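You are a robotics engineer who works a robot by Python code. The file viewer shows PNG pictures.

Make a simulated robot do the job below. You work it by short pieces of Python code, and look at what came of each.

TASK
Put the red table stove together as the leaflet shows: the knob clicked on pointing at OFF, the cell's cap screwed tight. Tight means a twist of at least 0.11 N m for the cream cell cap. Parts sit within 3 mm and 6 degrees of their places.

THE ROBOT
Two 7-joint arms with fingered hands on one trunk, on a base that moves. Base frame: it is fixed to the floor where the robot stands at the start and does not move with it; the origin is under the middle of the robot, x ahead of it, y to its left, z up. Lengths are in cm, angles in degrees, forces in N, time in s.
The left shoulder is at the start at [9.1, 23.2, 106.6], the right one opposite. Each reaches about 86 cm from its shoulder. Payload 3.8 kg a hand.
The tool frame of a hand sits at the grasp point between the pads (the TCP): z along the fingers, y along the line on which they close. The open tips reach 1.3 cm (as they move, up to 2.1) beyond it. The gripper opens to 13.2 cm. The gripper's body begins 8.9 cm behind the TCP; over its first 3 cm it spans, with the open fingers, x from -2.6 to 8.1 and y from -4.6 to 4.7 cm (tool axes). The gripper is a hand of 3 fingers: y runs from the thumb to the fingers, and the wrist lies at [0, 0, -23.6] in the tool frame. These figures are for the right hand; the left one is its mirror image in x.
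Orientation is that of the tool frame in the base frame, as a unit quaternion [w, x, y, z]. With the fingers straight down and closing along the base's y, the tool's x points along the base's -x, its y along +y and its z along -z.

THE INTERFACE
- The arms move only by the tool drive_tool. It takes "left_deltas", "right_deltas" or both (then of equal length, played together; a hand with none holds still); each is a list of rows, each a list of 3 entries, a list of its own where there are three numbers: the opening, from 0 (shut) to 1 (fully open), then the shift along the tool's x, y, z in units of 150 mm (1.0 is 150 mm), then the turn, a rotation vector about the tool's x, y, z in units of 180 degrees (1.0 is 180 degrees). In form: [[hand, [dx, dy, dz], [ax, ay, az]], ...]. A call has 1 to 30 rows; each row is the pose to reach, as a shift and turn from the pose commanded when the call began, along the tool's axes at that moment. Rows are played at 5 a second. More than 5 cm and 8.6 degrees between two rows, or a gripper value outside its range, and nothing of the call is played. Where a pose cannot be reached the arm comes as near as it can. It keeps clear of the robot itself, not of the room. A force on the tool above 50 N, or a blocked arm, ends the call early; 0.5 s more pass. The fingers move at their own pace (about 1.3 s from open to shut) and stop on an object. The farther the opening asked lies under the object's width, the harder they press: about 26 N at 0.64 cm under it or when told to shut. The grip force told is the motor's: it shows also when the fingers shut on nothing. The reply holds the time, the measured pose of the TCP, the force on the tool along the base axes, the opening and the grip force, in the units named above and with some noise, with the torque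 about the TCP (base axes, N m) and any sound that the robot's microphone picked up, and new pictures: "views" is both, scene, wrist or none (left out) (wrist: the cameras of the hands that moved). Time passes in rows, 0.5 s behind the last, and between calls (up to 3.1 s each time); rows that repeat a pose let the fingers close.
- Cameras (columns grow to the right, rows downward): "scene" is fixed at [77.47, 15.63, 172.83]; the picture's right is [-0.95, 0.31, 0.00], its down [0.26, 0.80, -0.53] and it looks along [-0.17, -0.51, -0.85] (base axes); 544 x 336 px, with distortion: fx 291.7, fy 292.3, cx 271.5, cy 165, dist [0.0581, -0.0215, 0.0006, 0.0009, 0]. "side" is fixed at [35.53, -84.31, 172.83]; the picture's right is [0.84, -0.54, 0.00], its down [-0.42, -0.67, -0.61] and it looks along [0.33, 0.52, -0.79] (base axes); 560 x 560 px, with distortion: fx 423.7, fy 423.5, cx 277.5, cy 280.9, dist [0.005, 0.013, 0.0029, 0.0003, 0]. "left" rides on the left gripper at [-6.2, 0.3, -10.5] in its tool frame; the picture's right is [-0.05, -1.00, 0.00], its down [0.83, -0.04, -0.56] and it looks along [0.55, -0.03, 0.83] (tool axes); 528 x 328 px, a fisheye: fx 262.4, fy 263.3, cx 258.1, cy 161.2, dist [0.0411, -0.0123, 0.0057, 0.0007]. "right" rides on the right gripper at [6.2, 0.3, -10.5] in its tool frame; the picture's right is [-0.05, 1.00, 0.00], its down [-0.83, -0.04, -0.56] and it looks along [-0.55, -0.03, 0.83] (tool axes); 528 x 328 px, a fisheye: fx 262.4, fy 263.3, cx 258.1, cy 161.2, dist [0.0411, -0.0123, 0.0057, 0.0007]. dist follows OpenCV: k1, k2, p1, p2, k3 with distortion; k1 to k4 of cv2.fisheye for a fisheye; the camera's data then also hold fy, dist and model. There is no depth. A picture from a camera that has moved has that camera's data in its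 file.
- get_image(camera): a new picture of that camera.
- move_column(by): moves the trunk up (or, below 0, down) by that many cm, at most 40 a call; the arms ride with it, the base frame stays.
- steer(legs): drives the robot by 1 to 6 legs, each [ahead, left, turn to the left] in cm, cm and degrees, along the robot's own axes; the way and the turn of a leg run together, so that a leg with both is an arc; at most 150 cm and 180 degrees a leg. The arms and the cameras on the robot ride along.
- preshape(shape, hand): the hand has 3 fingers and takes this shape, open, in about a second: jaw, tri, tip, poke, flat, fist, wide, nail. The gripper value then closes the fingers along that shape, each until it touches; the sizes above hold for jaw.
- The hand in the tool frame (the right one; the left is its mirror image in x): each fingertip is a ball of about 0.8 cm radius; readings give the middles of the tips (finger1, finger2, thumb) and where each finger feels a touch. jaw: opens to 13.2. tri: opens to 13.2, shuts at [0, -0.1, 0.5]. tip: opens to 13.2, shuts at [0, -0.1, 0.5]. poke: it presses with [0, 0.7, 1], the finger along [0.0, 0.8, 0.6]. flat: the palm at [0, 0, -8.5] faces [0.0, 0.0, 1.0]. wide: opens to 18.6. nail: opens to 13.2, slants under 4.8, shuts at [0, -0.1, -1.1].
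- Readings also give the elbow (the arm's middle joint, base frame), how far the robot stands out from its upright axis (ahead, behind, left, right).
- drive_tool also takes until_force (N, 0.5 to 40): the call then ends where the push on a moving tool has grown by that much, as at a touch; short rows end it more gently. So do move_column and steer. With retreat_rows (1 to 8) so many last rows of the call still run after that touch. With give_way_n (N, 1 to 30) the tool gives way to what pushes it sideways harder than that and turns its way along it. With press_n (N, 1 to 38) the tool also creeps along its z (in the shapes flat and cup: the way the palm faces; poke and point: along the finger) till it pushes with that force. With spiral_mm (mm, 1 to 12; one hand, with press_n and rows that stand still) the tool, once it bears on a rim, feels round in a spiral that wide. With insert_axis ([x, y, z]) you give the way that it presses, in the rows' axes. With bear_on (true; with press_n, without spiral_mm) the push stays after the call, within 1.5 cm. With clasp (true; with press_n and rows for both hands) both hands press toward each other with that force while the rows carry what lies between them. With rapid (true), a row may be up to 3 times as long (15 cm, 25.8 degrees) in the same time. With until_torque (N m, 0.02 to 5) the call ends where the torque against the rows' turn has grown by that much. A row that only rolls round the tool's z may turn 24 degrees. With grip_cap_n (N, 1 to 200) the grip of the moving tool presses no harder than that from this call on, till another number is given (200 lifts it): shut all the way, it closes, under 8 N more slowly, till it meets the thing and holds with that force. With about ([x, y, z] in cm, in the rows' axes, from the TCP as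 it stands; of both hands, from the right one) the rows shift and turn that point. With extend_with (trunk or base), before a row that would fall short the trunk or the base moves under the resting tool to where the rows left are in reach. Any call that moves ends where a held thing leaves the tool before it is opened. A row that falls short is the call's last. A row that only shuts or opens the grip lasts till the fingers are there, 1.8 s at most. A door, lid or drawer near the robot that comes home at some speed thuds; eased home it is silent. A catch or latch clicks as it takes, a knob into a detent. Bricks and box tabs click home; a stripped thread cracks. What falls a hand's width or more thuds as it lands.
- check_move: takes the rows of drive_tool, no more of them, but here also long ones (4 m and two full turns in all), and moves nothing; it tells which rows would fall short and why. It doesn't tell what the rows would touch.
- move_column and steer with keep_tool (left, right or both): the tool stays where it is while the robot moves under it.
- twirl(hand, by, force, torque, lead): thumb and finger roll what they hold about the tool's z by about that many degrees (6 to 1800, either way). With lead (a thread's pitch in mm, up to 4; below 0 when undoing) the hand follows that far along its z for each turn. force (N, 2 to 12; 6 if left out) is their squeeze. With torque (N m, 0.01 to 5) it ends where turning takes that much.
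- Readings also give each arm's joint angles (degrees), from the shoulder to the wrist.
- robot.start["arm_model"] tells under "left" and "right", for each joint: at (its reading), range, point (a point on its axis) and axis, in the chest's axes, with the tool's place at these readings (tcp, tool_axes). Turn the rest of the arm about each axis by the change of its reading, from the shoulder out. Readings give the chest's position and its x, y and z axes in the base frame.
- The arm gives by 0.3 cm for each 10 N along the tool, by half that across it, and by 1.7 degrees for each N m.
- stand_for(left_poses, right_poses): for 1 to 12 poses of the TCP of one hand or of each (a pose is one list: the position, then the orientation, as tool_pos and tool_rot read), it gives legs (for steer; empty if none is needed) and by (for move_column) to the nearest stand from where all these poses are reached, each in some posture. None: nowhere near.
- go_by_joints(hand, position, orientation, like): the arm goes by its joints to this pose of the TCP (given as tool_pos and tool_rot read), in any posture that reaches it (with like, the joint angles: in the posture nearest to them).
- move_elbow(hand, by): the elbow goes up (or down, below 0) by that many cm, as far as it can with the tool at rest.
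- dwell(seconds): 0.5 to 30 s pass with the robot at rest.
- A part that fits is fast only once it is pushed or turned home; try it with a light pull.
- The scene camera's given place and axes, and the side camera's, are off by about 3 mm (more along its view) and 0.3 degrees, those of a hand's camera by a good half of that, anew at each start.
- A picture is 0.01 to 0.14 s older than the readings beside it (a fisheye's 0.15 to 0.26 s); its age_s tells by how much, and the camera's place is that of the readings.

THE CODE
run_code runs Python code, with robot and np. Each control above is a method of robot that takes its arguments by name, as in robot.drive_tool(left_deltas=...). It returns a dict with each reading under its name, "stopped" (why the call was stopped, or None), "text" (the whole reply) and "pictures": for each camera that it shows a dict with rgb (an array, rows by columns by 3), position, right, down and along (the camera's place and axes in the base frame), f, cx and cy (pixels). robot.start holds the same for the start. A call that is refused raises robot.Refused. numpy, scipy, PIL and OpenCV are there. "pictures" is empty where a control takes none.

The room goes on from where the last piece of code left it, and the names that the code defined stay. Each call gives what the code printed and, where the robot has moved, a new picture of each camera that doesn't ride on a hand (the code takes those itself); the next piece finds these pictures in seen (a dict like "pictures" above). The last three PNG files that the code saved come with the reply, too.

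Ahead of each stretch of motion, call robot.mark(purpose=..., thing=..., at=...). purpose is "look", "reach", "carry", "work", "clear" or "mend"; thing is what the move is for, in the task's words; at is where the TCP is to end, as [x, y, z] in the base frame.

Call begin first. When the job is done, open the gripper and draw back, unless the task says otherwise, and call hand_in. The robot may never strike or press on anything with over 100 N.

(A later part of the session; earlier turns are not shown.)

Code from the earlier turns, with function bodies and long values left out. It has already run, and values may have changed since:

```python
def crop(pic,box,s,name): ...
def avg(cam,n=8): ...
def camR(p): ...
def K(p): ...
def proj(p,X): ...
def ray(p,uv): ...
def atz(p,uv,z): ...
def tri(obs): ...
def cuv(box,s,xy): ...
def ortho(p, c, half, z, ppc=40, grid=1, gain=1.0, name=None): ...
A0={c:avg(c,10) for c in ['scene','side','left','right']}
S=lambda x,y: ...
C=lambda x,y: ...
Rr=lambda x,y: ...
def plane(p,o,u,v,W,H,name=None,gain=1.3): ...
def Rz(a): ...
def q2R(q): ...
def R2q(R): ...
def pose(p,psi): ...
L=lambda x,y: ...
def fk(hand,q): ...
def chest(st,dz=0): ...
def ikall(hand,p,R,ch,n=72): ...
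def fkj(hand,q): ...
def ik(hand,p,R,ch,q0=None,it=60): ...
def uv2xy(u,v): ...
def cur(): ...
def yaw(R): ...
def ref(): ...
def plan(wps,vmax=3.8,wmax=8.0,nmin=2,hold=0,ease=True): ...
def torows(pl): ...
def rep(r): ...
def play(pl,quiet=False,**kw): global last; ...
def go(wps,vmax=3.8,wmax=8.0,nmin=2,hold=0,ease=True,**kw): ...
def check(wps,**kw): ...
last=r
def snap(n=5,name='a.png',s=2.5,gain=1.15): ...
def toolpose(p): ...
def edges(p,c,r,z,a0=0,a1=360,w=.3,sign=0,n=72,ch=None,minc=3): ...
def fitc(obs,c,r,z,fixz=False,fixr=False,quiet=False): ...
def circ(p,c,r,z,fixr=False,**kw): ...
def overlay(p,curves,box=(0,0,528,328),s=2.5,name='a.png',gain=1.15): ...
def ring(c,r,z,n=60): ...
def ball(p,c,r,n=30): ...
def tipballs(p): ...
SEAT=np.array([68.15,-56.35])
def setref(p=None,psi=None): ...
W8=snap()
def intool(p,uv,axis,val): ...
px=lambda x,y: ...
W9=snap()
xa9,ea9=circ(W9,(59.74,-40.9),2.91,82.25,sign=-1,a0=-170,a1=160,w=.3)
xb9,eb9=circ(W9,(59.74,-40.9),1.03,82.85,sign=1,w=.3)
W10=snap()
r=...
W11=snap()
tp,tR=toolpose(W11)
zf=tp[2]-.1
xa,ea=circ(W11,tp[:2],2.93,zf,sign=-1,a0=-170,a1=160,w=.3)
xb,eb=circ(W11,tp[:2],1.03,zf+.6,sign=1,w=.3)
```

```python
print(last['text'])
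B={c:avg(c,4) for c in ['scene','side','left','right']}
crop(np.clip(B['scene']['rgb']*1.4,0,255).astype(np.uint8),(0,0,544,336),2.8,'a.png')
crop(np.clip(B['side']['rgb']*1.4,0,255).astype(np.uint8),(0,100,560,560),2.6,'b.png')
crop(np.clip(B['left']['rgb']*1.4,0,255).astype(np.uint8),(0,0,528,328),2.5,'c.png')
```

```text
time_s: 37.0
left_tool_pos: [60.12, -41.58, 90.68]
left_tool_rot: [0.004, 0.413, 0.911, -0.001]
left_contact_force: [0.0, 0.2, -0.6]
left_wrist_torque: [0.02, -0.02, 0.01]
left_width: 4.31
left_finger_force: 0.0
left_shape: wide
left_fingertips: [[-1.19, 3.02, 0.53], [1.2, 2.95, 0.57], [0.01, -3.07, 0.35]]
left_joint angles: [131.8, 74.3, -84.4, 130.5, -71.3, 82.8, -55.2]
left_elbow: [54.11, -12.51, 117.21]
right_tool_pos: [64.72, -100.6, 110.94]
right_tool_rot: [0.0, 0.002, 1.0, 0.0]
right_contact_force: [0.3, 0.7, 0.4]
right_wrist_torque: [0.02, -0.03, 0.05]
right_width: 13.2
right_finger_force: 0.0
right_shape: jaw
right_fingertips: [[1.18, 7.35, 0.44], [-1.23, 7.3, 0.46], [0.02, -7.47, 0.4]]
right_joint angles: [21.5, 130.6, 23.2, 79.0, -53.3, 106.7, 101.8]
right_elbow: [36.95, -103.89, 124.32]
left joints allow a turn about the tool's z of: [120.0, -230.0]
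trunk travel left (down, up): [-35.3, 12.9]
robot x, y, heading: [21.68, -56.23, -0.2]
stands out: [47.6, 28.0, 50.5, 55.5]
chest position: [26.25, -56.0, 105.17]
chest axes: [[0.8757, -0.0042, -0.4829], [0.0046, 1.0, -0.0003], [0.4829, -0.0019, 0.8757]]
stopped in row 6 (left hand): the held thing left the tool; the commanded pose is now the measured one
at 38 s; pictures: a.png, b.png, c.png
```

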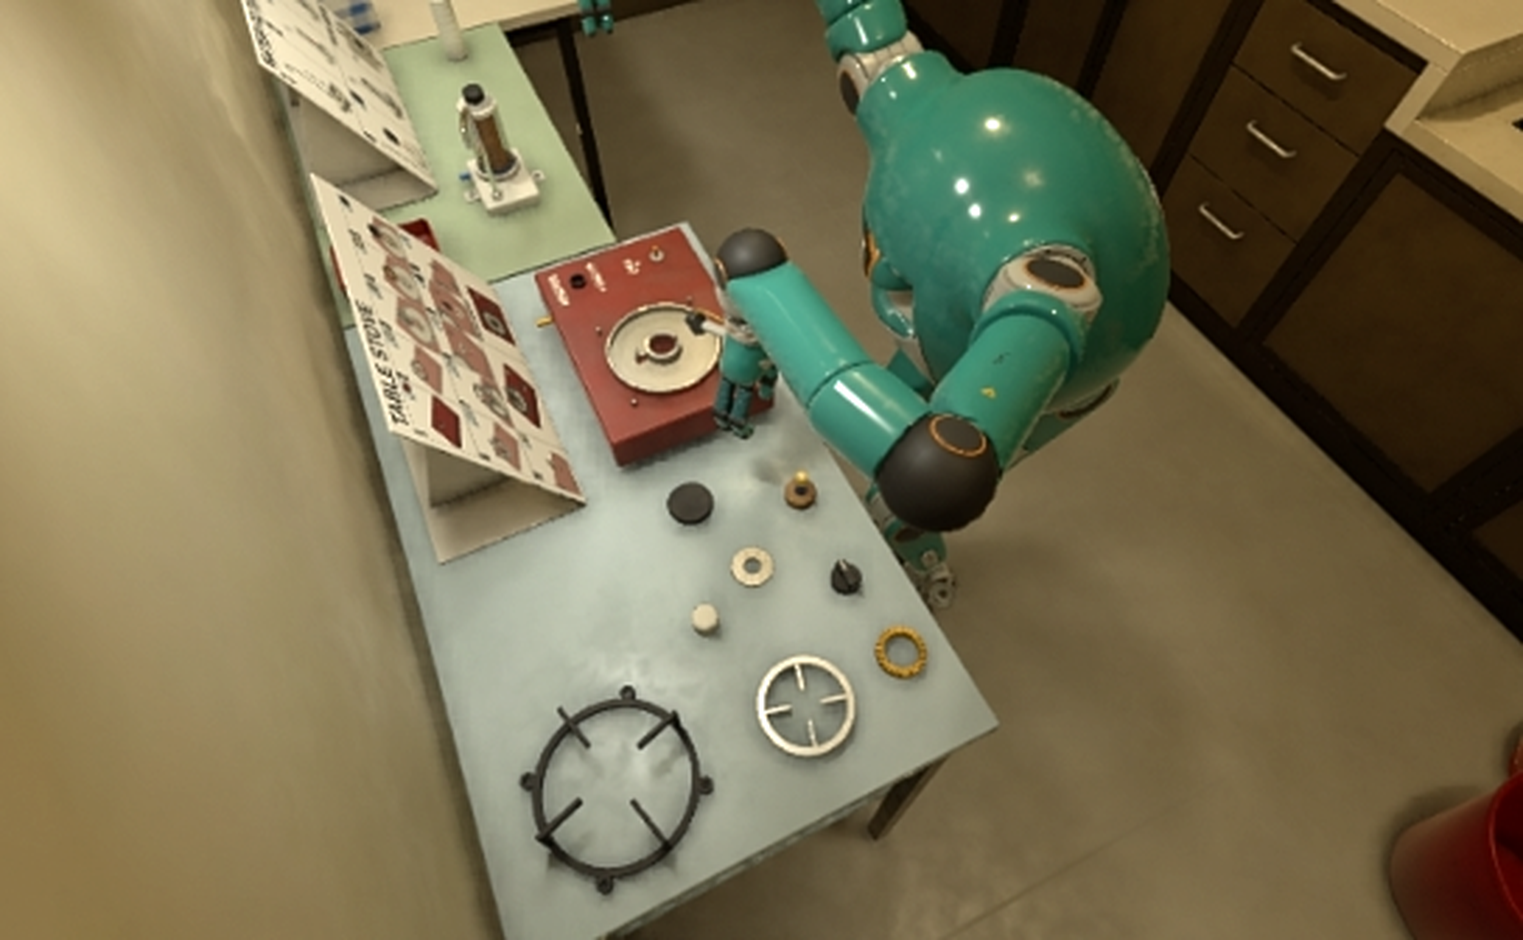

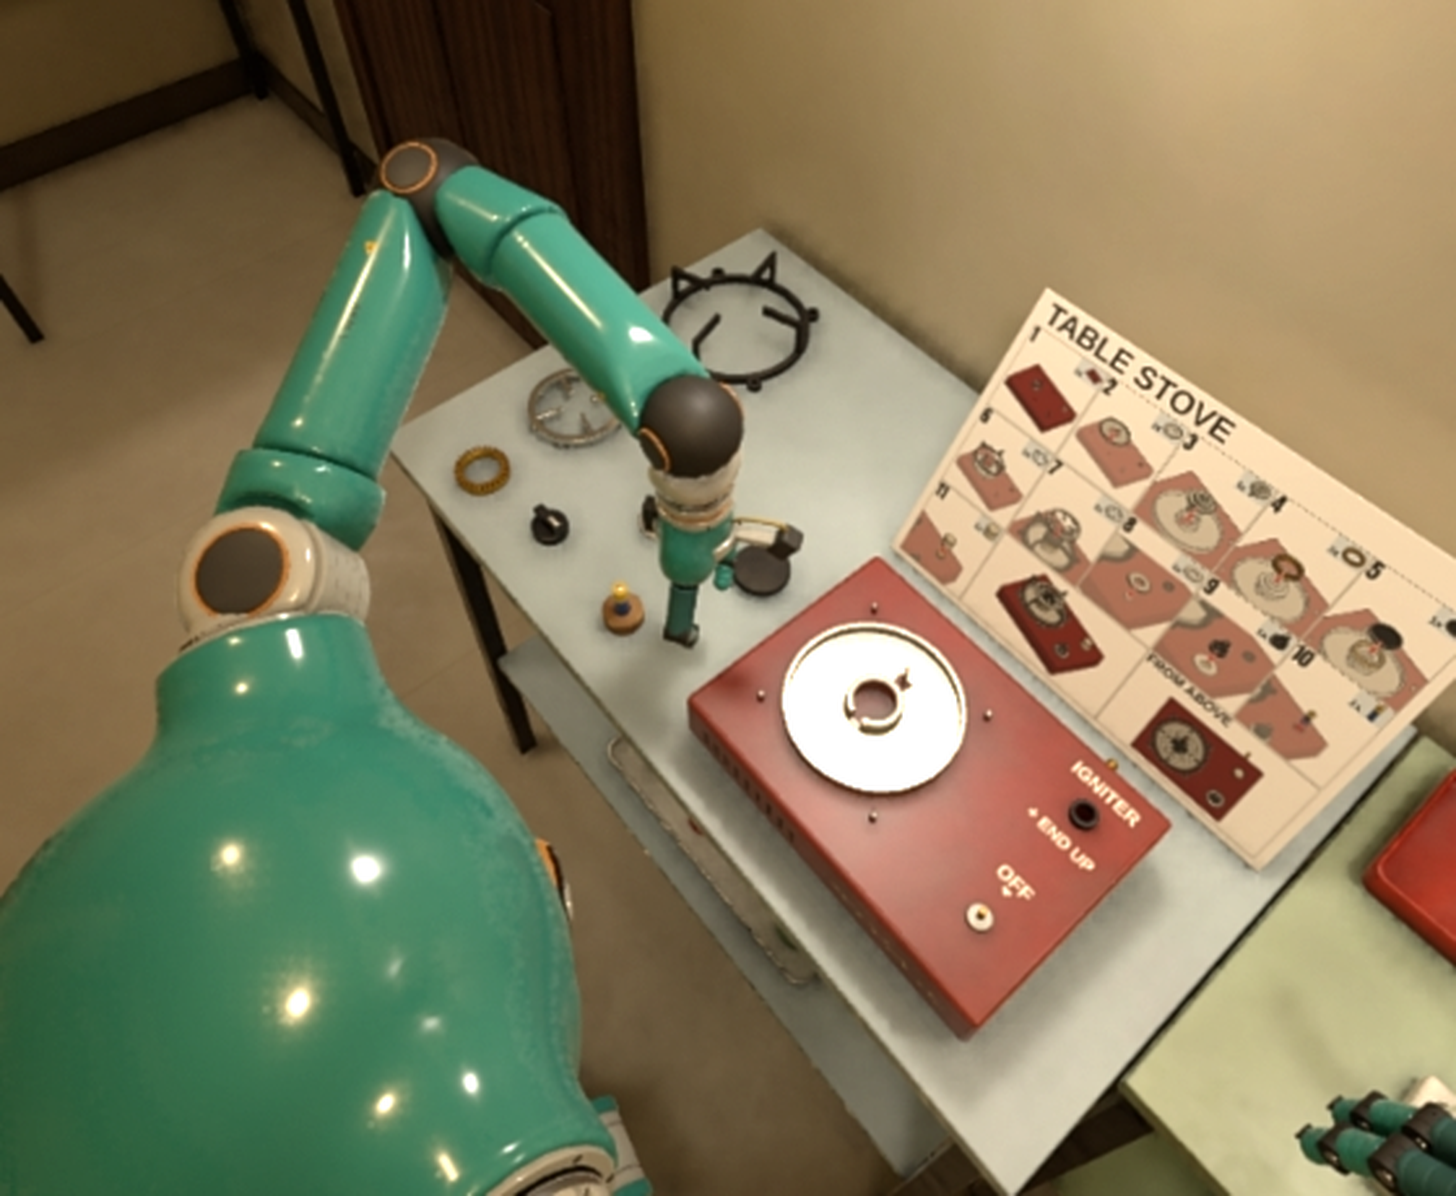

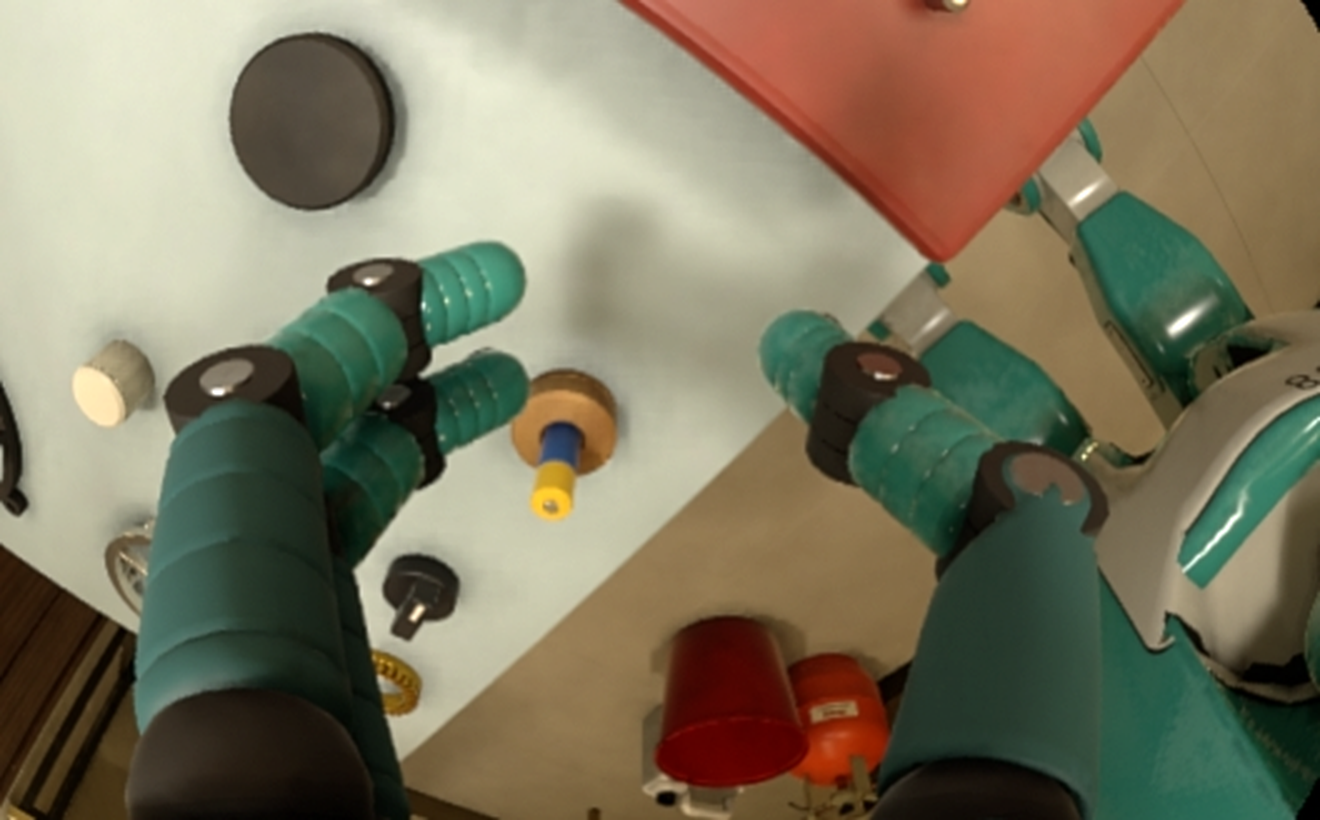

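```python
r=robot.dwell(seconds=0.5); last=r; rep(r)
B={c:avg(c,8) for c in ['scene','side','left','right']}
g=lambda p,k:np.clip(p['rgb'].astype(float)*k,0,255).astype(np.uint8)
crop(g(B['scene'],2),(280,110,400,240),8,'a.png')
crop(g(B['side'],2),(150,300,400,560),4.5,'b.png')
crop(g(B['right'],1.5)[::-1,::-1],(0,0,528,328),2.5,'c.png')
```

```text
t 38.9 pos [ 60.13 -41.62  90.66] psi -48.7 tilt [-0.2 -0.4] F [-0.3, -0.7, 0.1] T [0.04, 0.01, 0.02] w 4.31 grip 0.0 stopped None
   tips [[-1.19, 3.02, 0.53], [1.16, 2.97, 0.5], [0.01, -3.07, 0.35]] q [131.8, 74.3, -84.4, 130.4, -71.3, 82.8, -55.2]
   | left_mean force: [0.14, -0.14, -0.18]
at 39 s; pictures: scene, side, a.png, b.png, c.png
```

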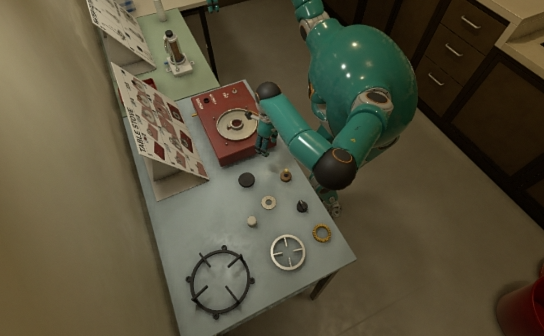

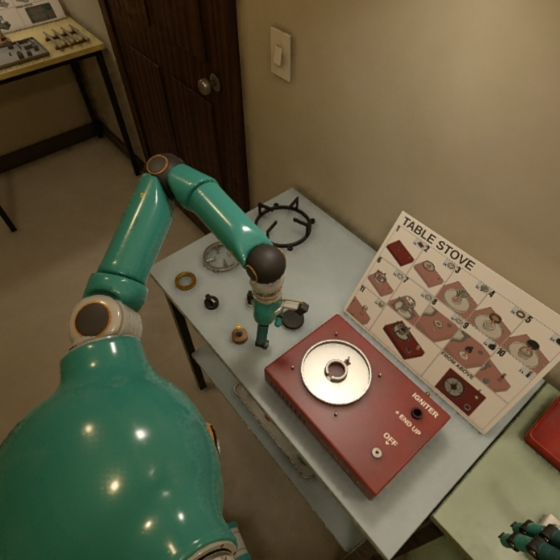

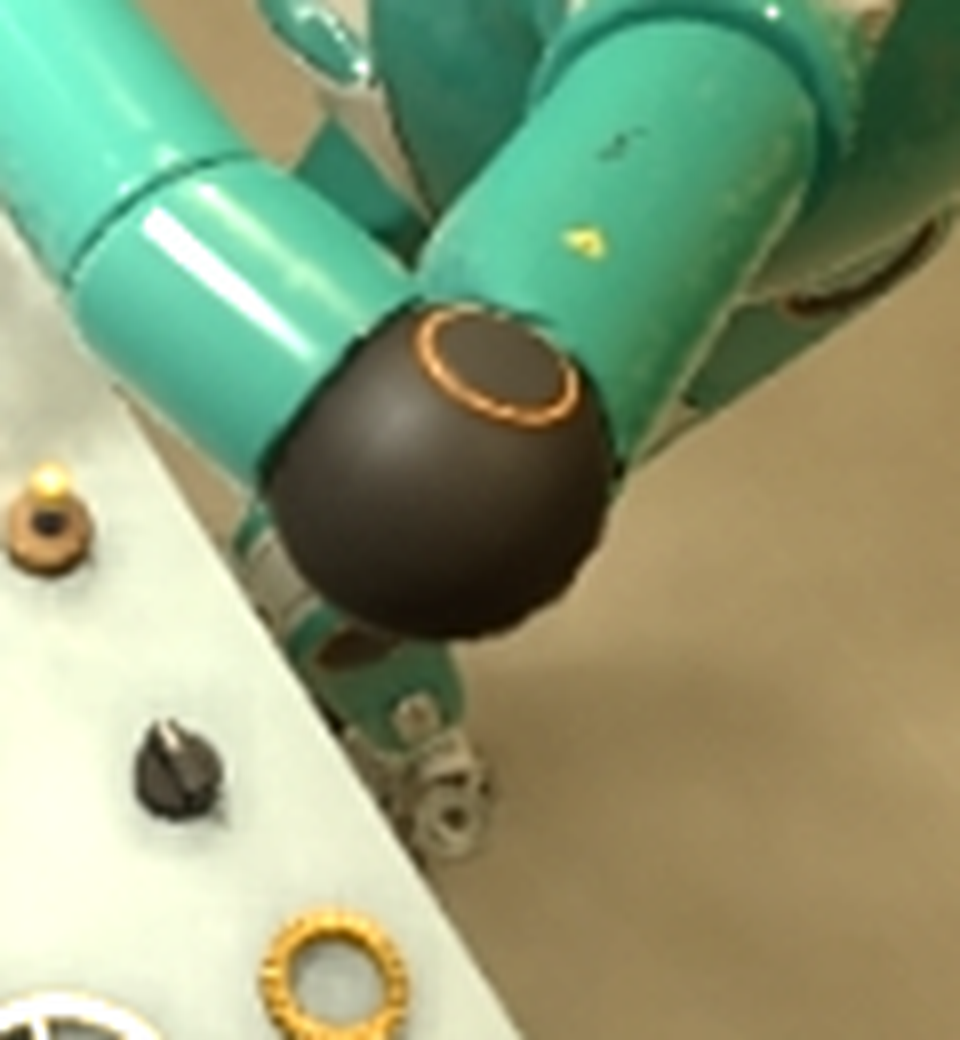

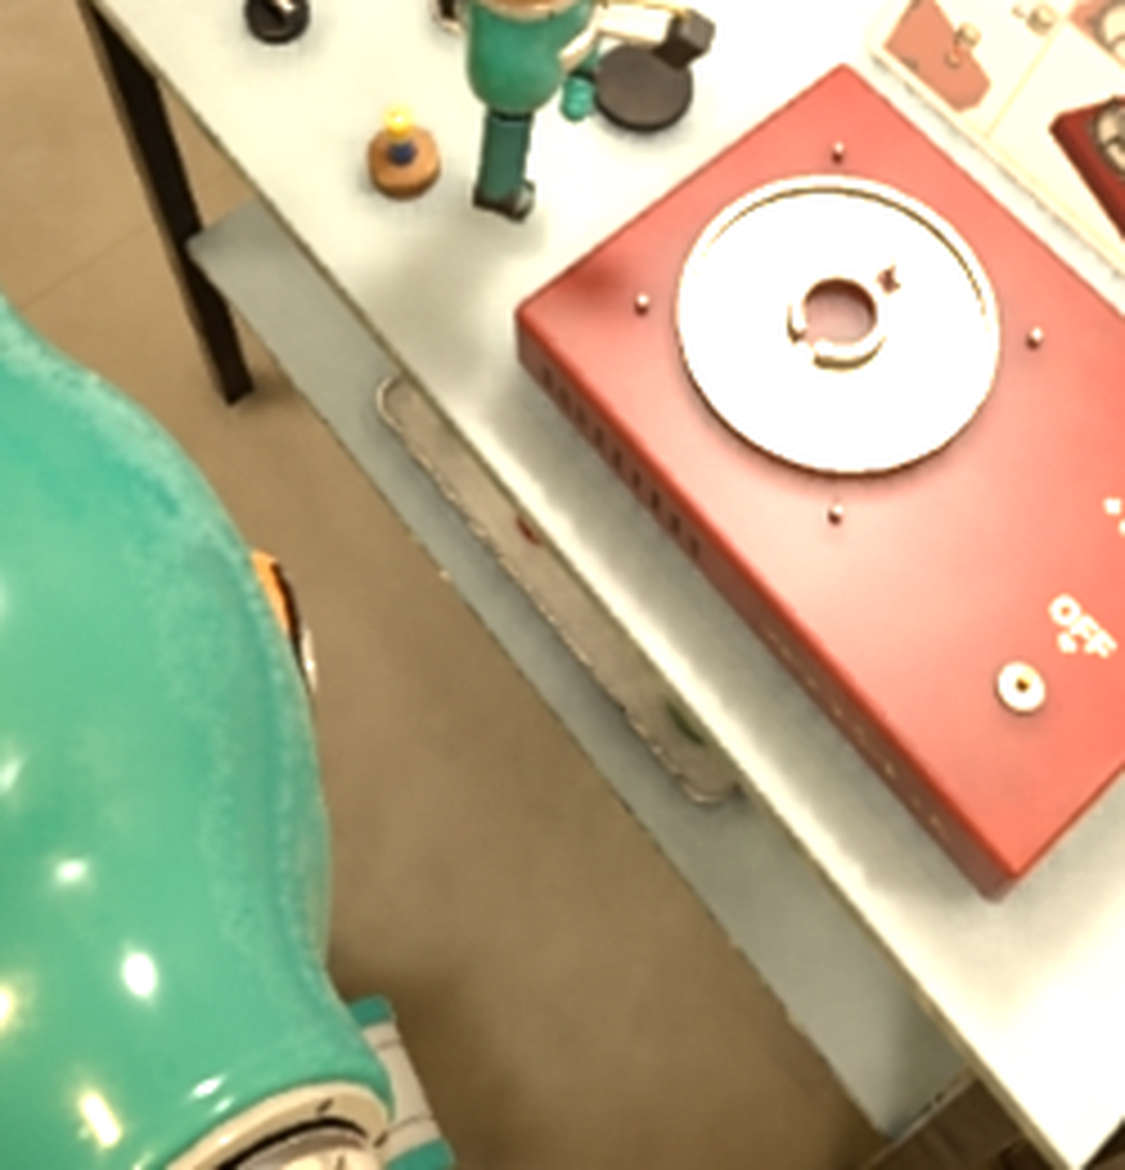

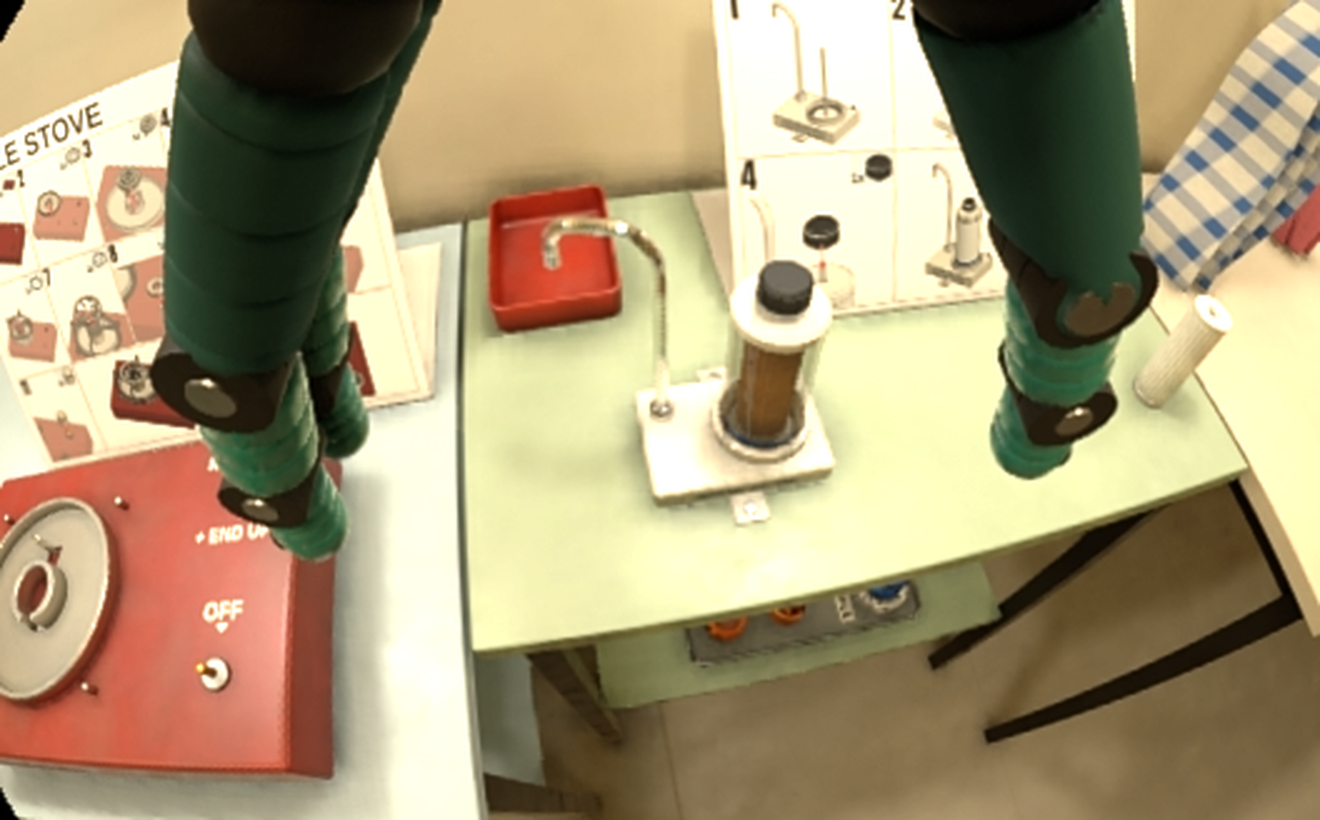

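```python
B['scene']=avg('scene',20)
uv=cuv((280,110),8,(452,818))
for z in (0,1,2,3,5): print(z,atz(B['scene'],uv,z).round(1))
X=atz(B['scene'],uv,2)
print('left cam px',proj(B['left'],X),'side px',proj(B['side'],X))
crop(g(B['scene'],2.2),(315,185,360,230),22,'a.png')
ortho(B['scene'],X[:2],20,1.0,22,5,2.2,'b.png');
u=proj(B['left'],X); crop(g(B['left'],1.8),(300,80,480,220),7,'c.png')
```

```text
0 [ 15.5 -42.3   0. ]
1 [ 15.9 -42.    1. ]
2 [ 16.3 -41.6   2. ]
3 [ 16.6 -41.3   3. ]
5 [ 17.3 -40.6   5. ]
left cam px [334.86661734 102.56429003] side px [166.70724392 519.53965407]
at 39 s; pictures: a.png, b.png, c.png
```

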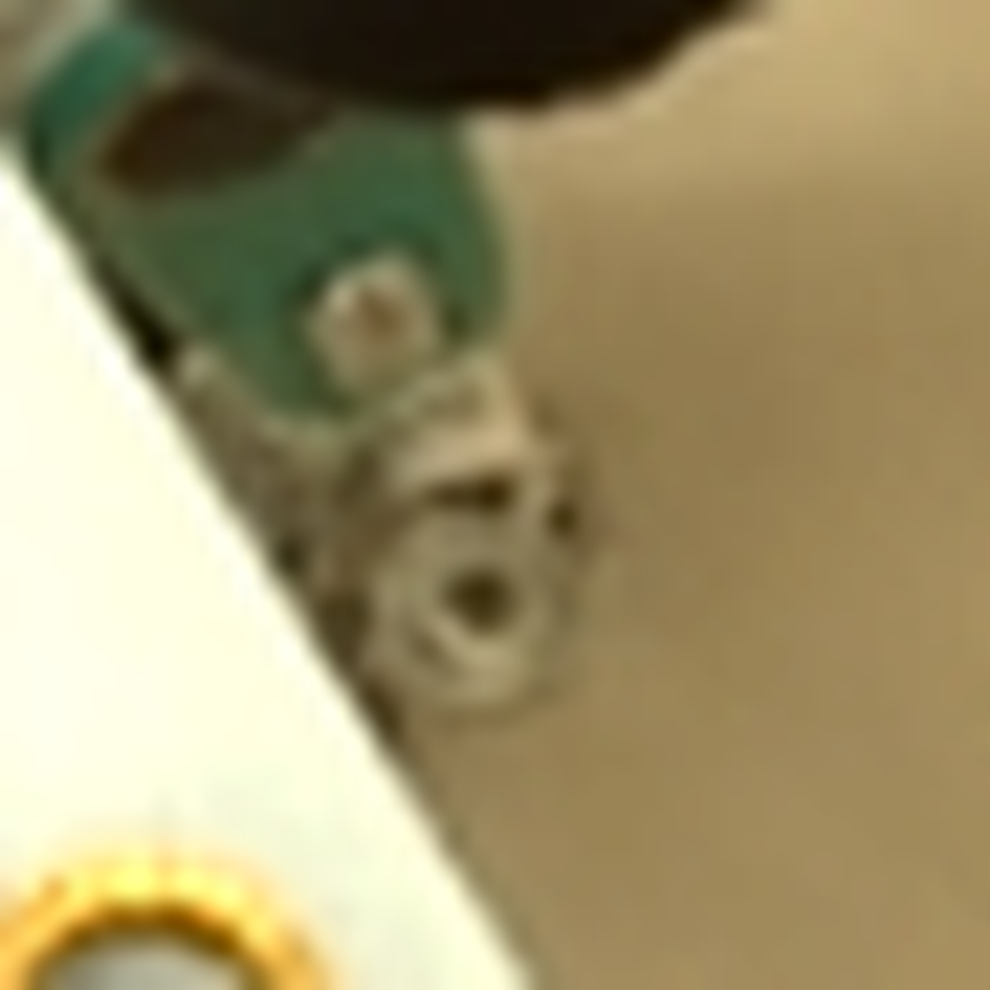

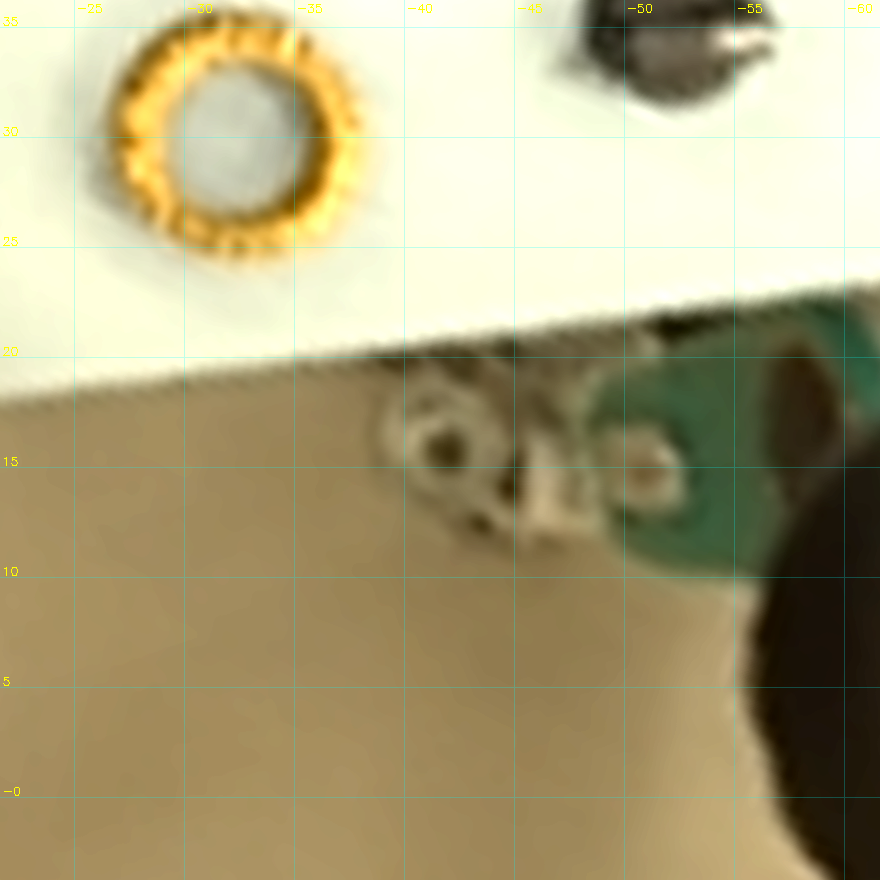

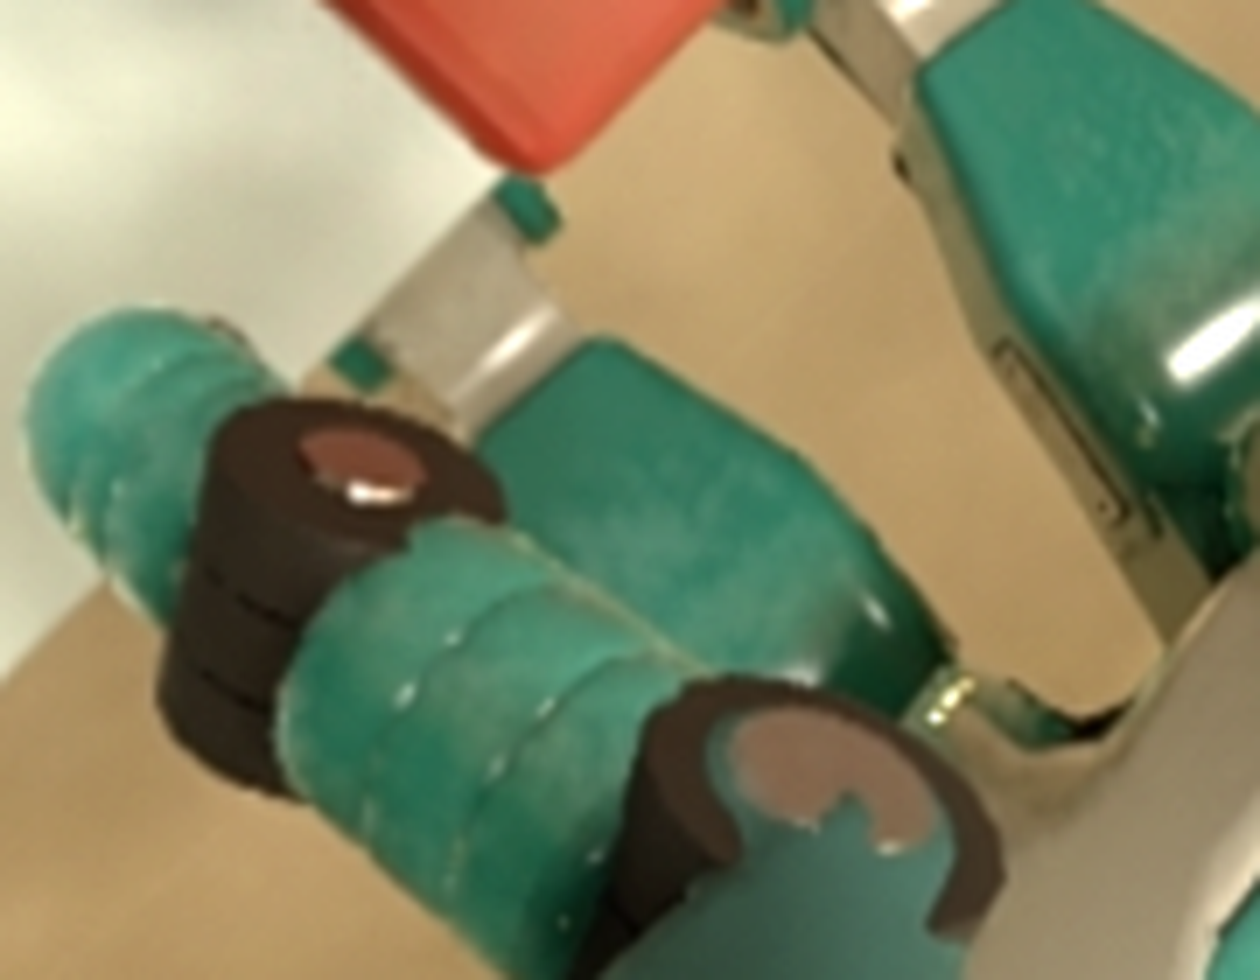

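```python
for uv in [(1523,640),(1300,420),(1170,305),(900,40),(1392,880),(1500,930)]:
    print(uv,atz(B['scene'],cuv((0,0),2.8,uv),0).round(0))
for uv in [(800,610),(1000,575),(1300,530)]:
    print('A0 left',uv,atz(A0['left'],px(*uv),0).round(0))
print('bucket',atz(A0['left'],px(440,425),0).round(0), atz(B['left'],px(735,620),0).round(0),atz(B['left'],px(830,660),0).round(0))
for ps in (0,90,180,-90):
    print(ps,robot.stand_for(left_poses=[pose((16.3,-41.6,2),ps),pose((16.3,-41.6,10),ps)])['text'])
```

```text
(1523, 640) [-97.   4.   0.]
(1300, 420) [-90. -58.   0.]
(1170, 305) [ -82. -102.    0.]
(900, 40) [ -61. -246.    0.]
(1392, 880) [-39.  34.   0.]
(1500, 930) [-51.  46.   0.]
A0 left (800, 610) [-99. -54.   0.]
A0 left (1000, 575) [ -86. -116.    0.]
A0 left (1300, 530) [ -76. -268.    0.]
bucket [-38.  42.   0.] [-43.  32.  -0.] [-77.  27.   0.]
0 legs: [[-30.0, -7.5, 0.0]]
by: -30.0
90 legs: [[-22.5, -15.0, 0.0]]
by: -30.0
180 legs: [[-30.0, -15.0, 0.0]]
by: -30.0
-90 legs: [[-15.0, -15.0, 0.0]]
by: -30.0
at 39 s; pictures: scene, side
```

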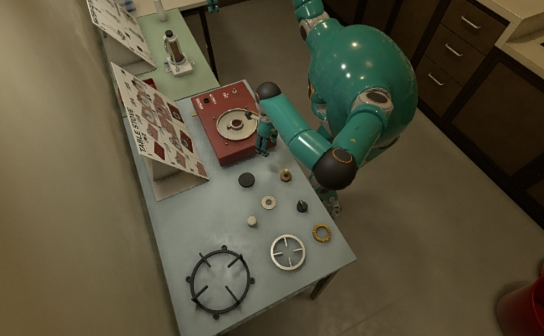

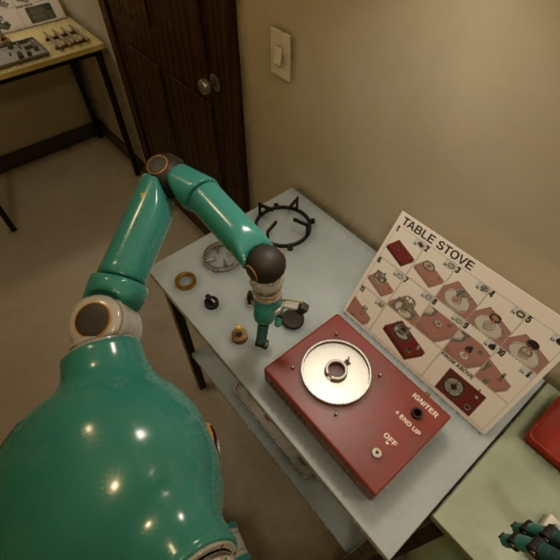

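```python
robot.mark(purpose='mend',thing='burner base',at=[16.3,-41.6,10])
setref()
r=go([((59.5,-40.5,95),-40,.45)],vmax=2.5)
r=robot.steer(legs=[[0,-5,0],[-32,-6,0]]); last=r; rep(r); print(r['robot x, y, heading'],r['stands out'])
B={c:avg(c,10) for c in ['scene','side','left']}
crop(g(B['scene'],2.0),(300,170,400,250),11,'a.png')
crop(g(B['side'],2.0),(100,440,240,560),8,'b.png')
crop(g(B['left'],1.4),(0,0,528,328),2.5,'c.png')
```

```text
t 40.2 pos [ 59.46 -40.5   95.04] psi -40.2 tilt [-0.3 -0.4] F [0.5, -0.4, 0.3] T [-0.01, -0.02, 0.03] w 8.12 grip 0.0 stopped None
   tips [[-1.27, 4.93, 0.61], [1.21, 4.85, 0.54], [-0.02, -4.97, 0.42]] q [136.3, 77.9, -82.4, 129.9, -65.1, 86.7, -49.3]
   | left joints allow a turn about the tool's z of: [130.0, -230.0]
t 43.4 pos [ 27.57 -51.17  95.06] psi -39.9 tilt [-0.2 -0.5] F [0.1, -0.2, 0.2] T [0.01, 0.01, 0.0] w 8.12 grip 0.0 stopped None
   tips [[-1.27, 4.93, 0.61], [1.21, 4.85, 0.54], [0.06, -5.13, 0.45]] q [136.4, 77.9, -82.4, 129.9, -65.1, 86.7, -49.4]
[-9.8, -67.05, 0.2] [47.6, 28.0, 51.5, 55.5]
at 43 s; pictures: scene, side, a.png, b.png, c.png
```

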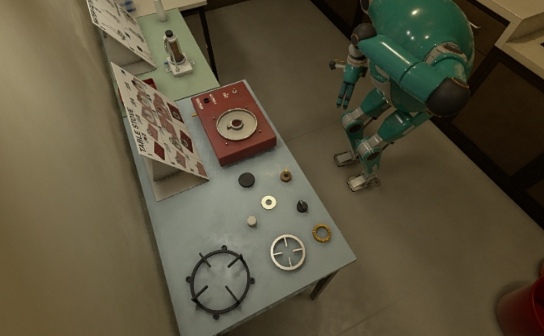

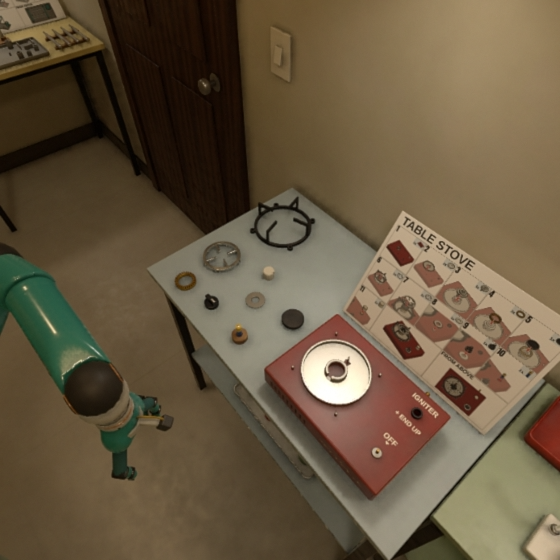

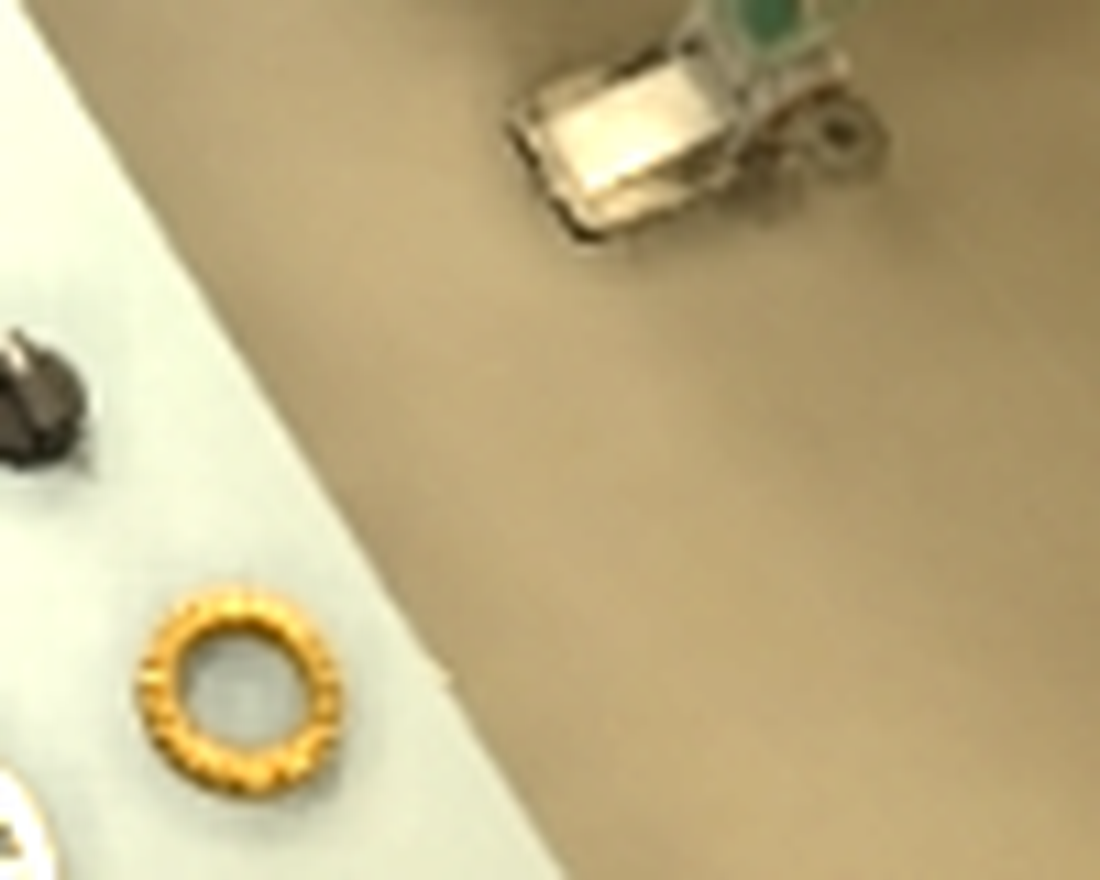

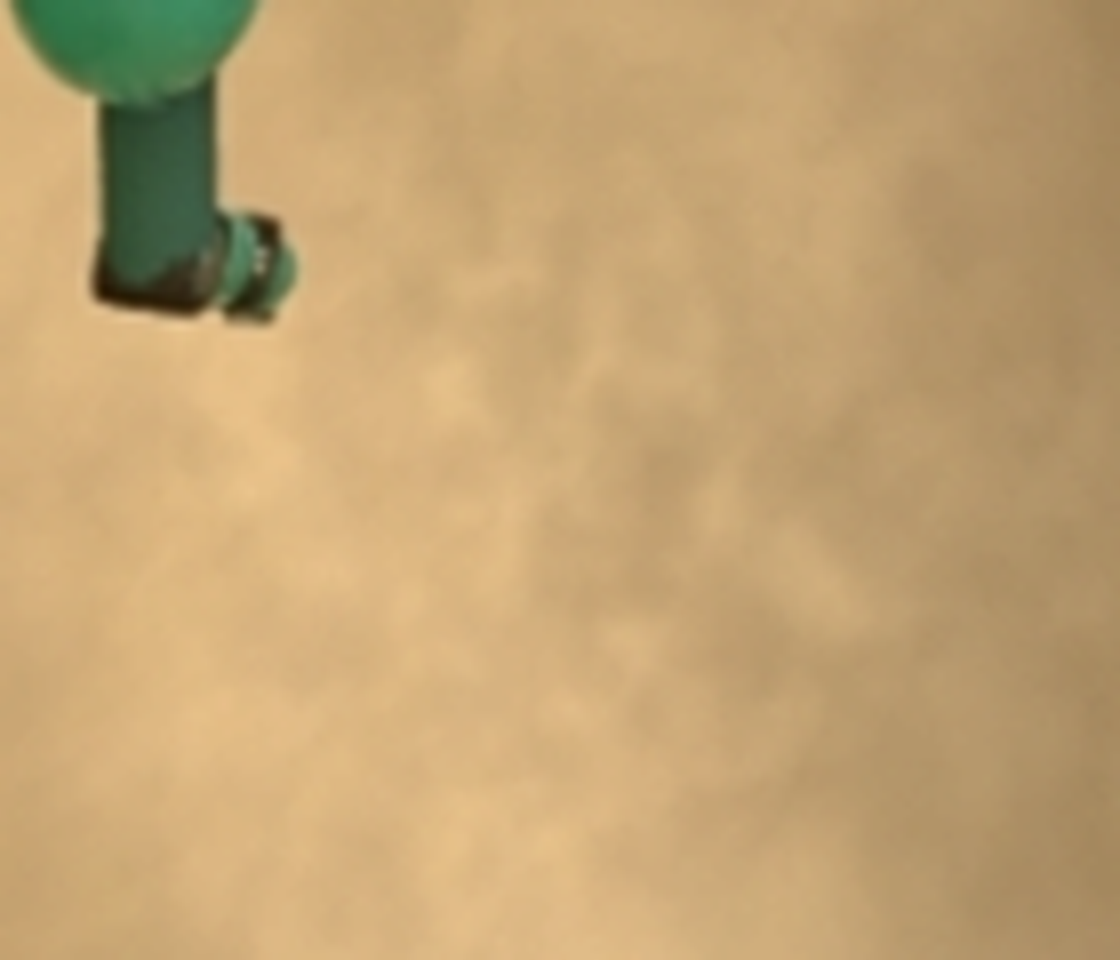

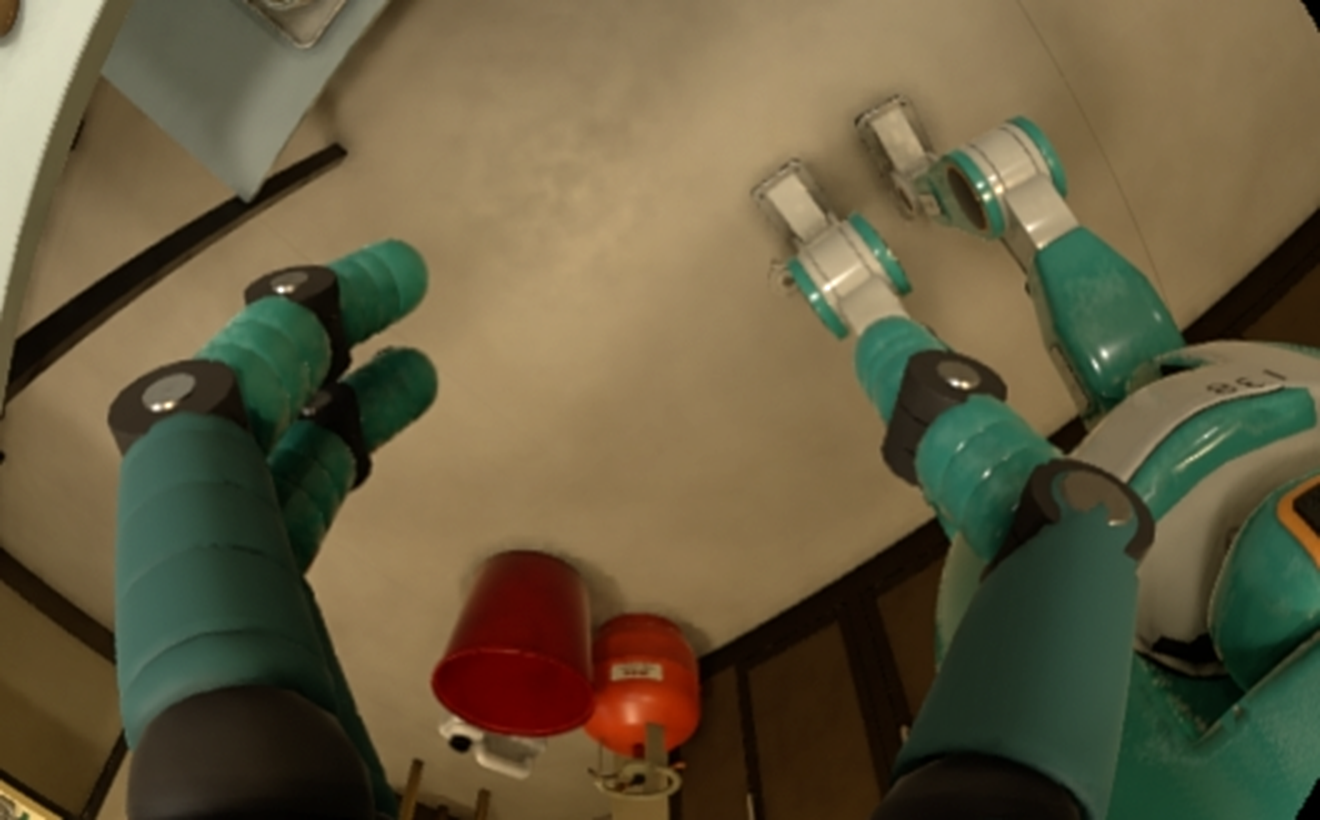

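```python
B={c:avg(c,25) for c in ['scene','left']}
crop(g(B['left'],1.5),(290,30,400,140),10,'a.png')
crop(g(B['scene'],2.0),(325,140,395,205),16,'b.png')
print(tri([(B['scene'],cuv((300,170),11,(841,133))),(B['left'],px(788,281))]))
print('toe',tri([(B['scene'],cuv((300,170),11,(588,238))),(B['left'],px(752,192))]))
crop(g(A0['scene'],2.0),(360,235,460,315),11,'c.png')
```

```text
(array([-11.74656496, -49.01543697,  12.39022175]), [array([-0.6,  0.2]), array([0.3, 0.8])])
toe (array([ -0.09364193, -51.75031364,   1.44931279]), [array([-0.7,  0.1]), array([0.3, 1.1])])
at 43 s; pictures: a.png, b.png, c.png
```

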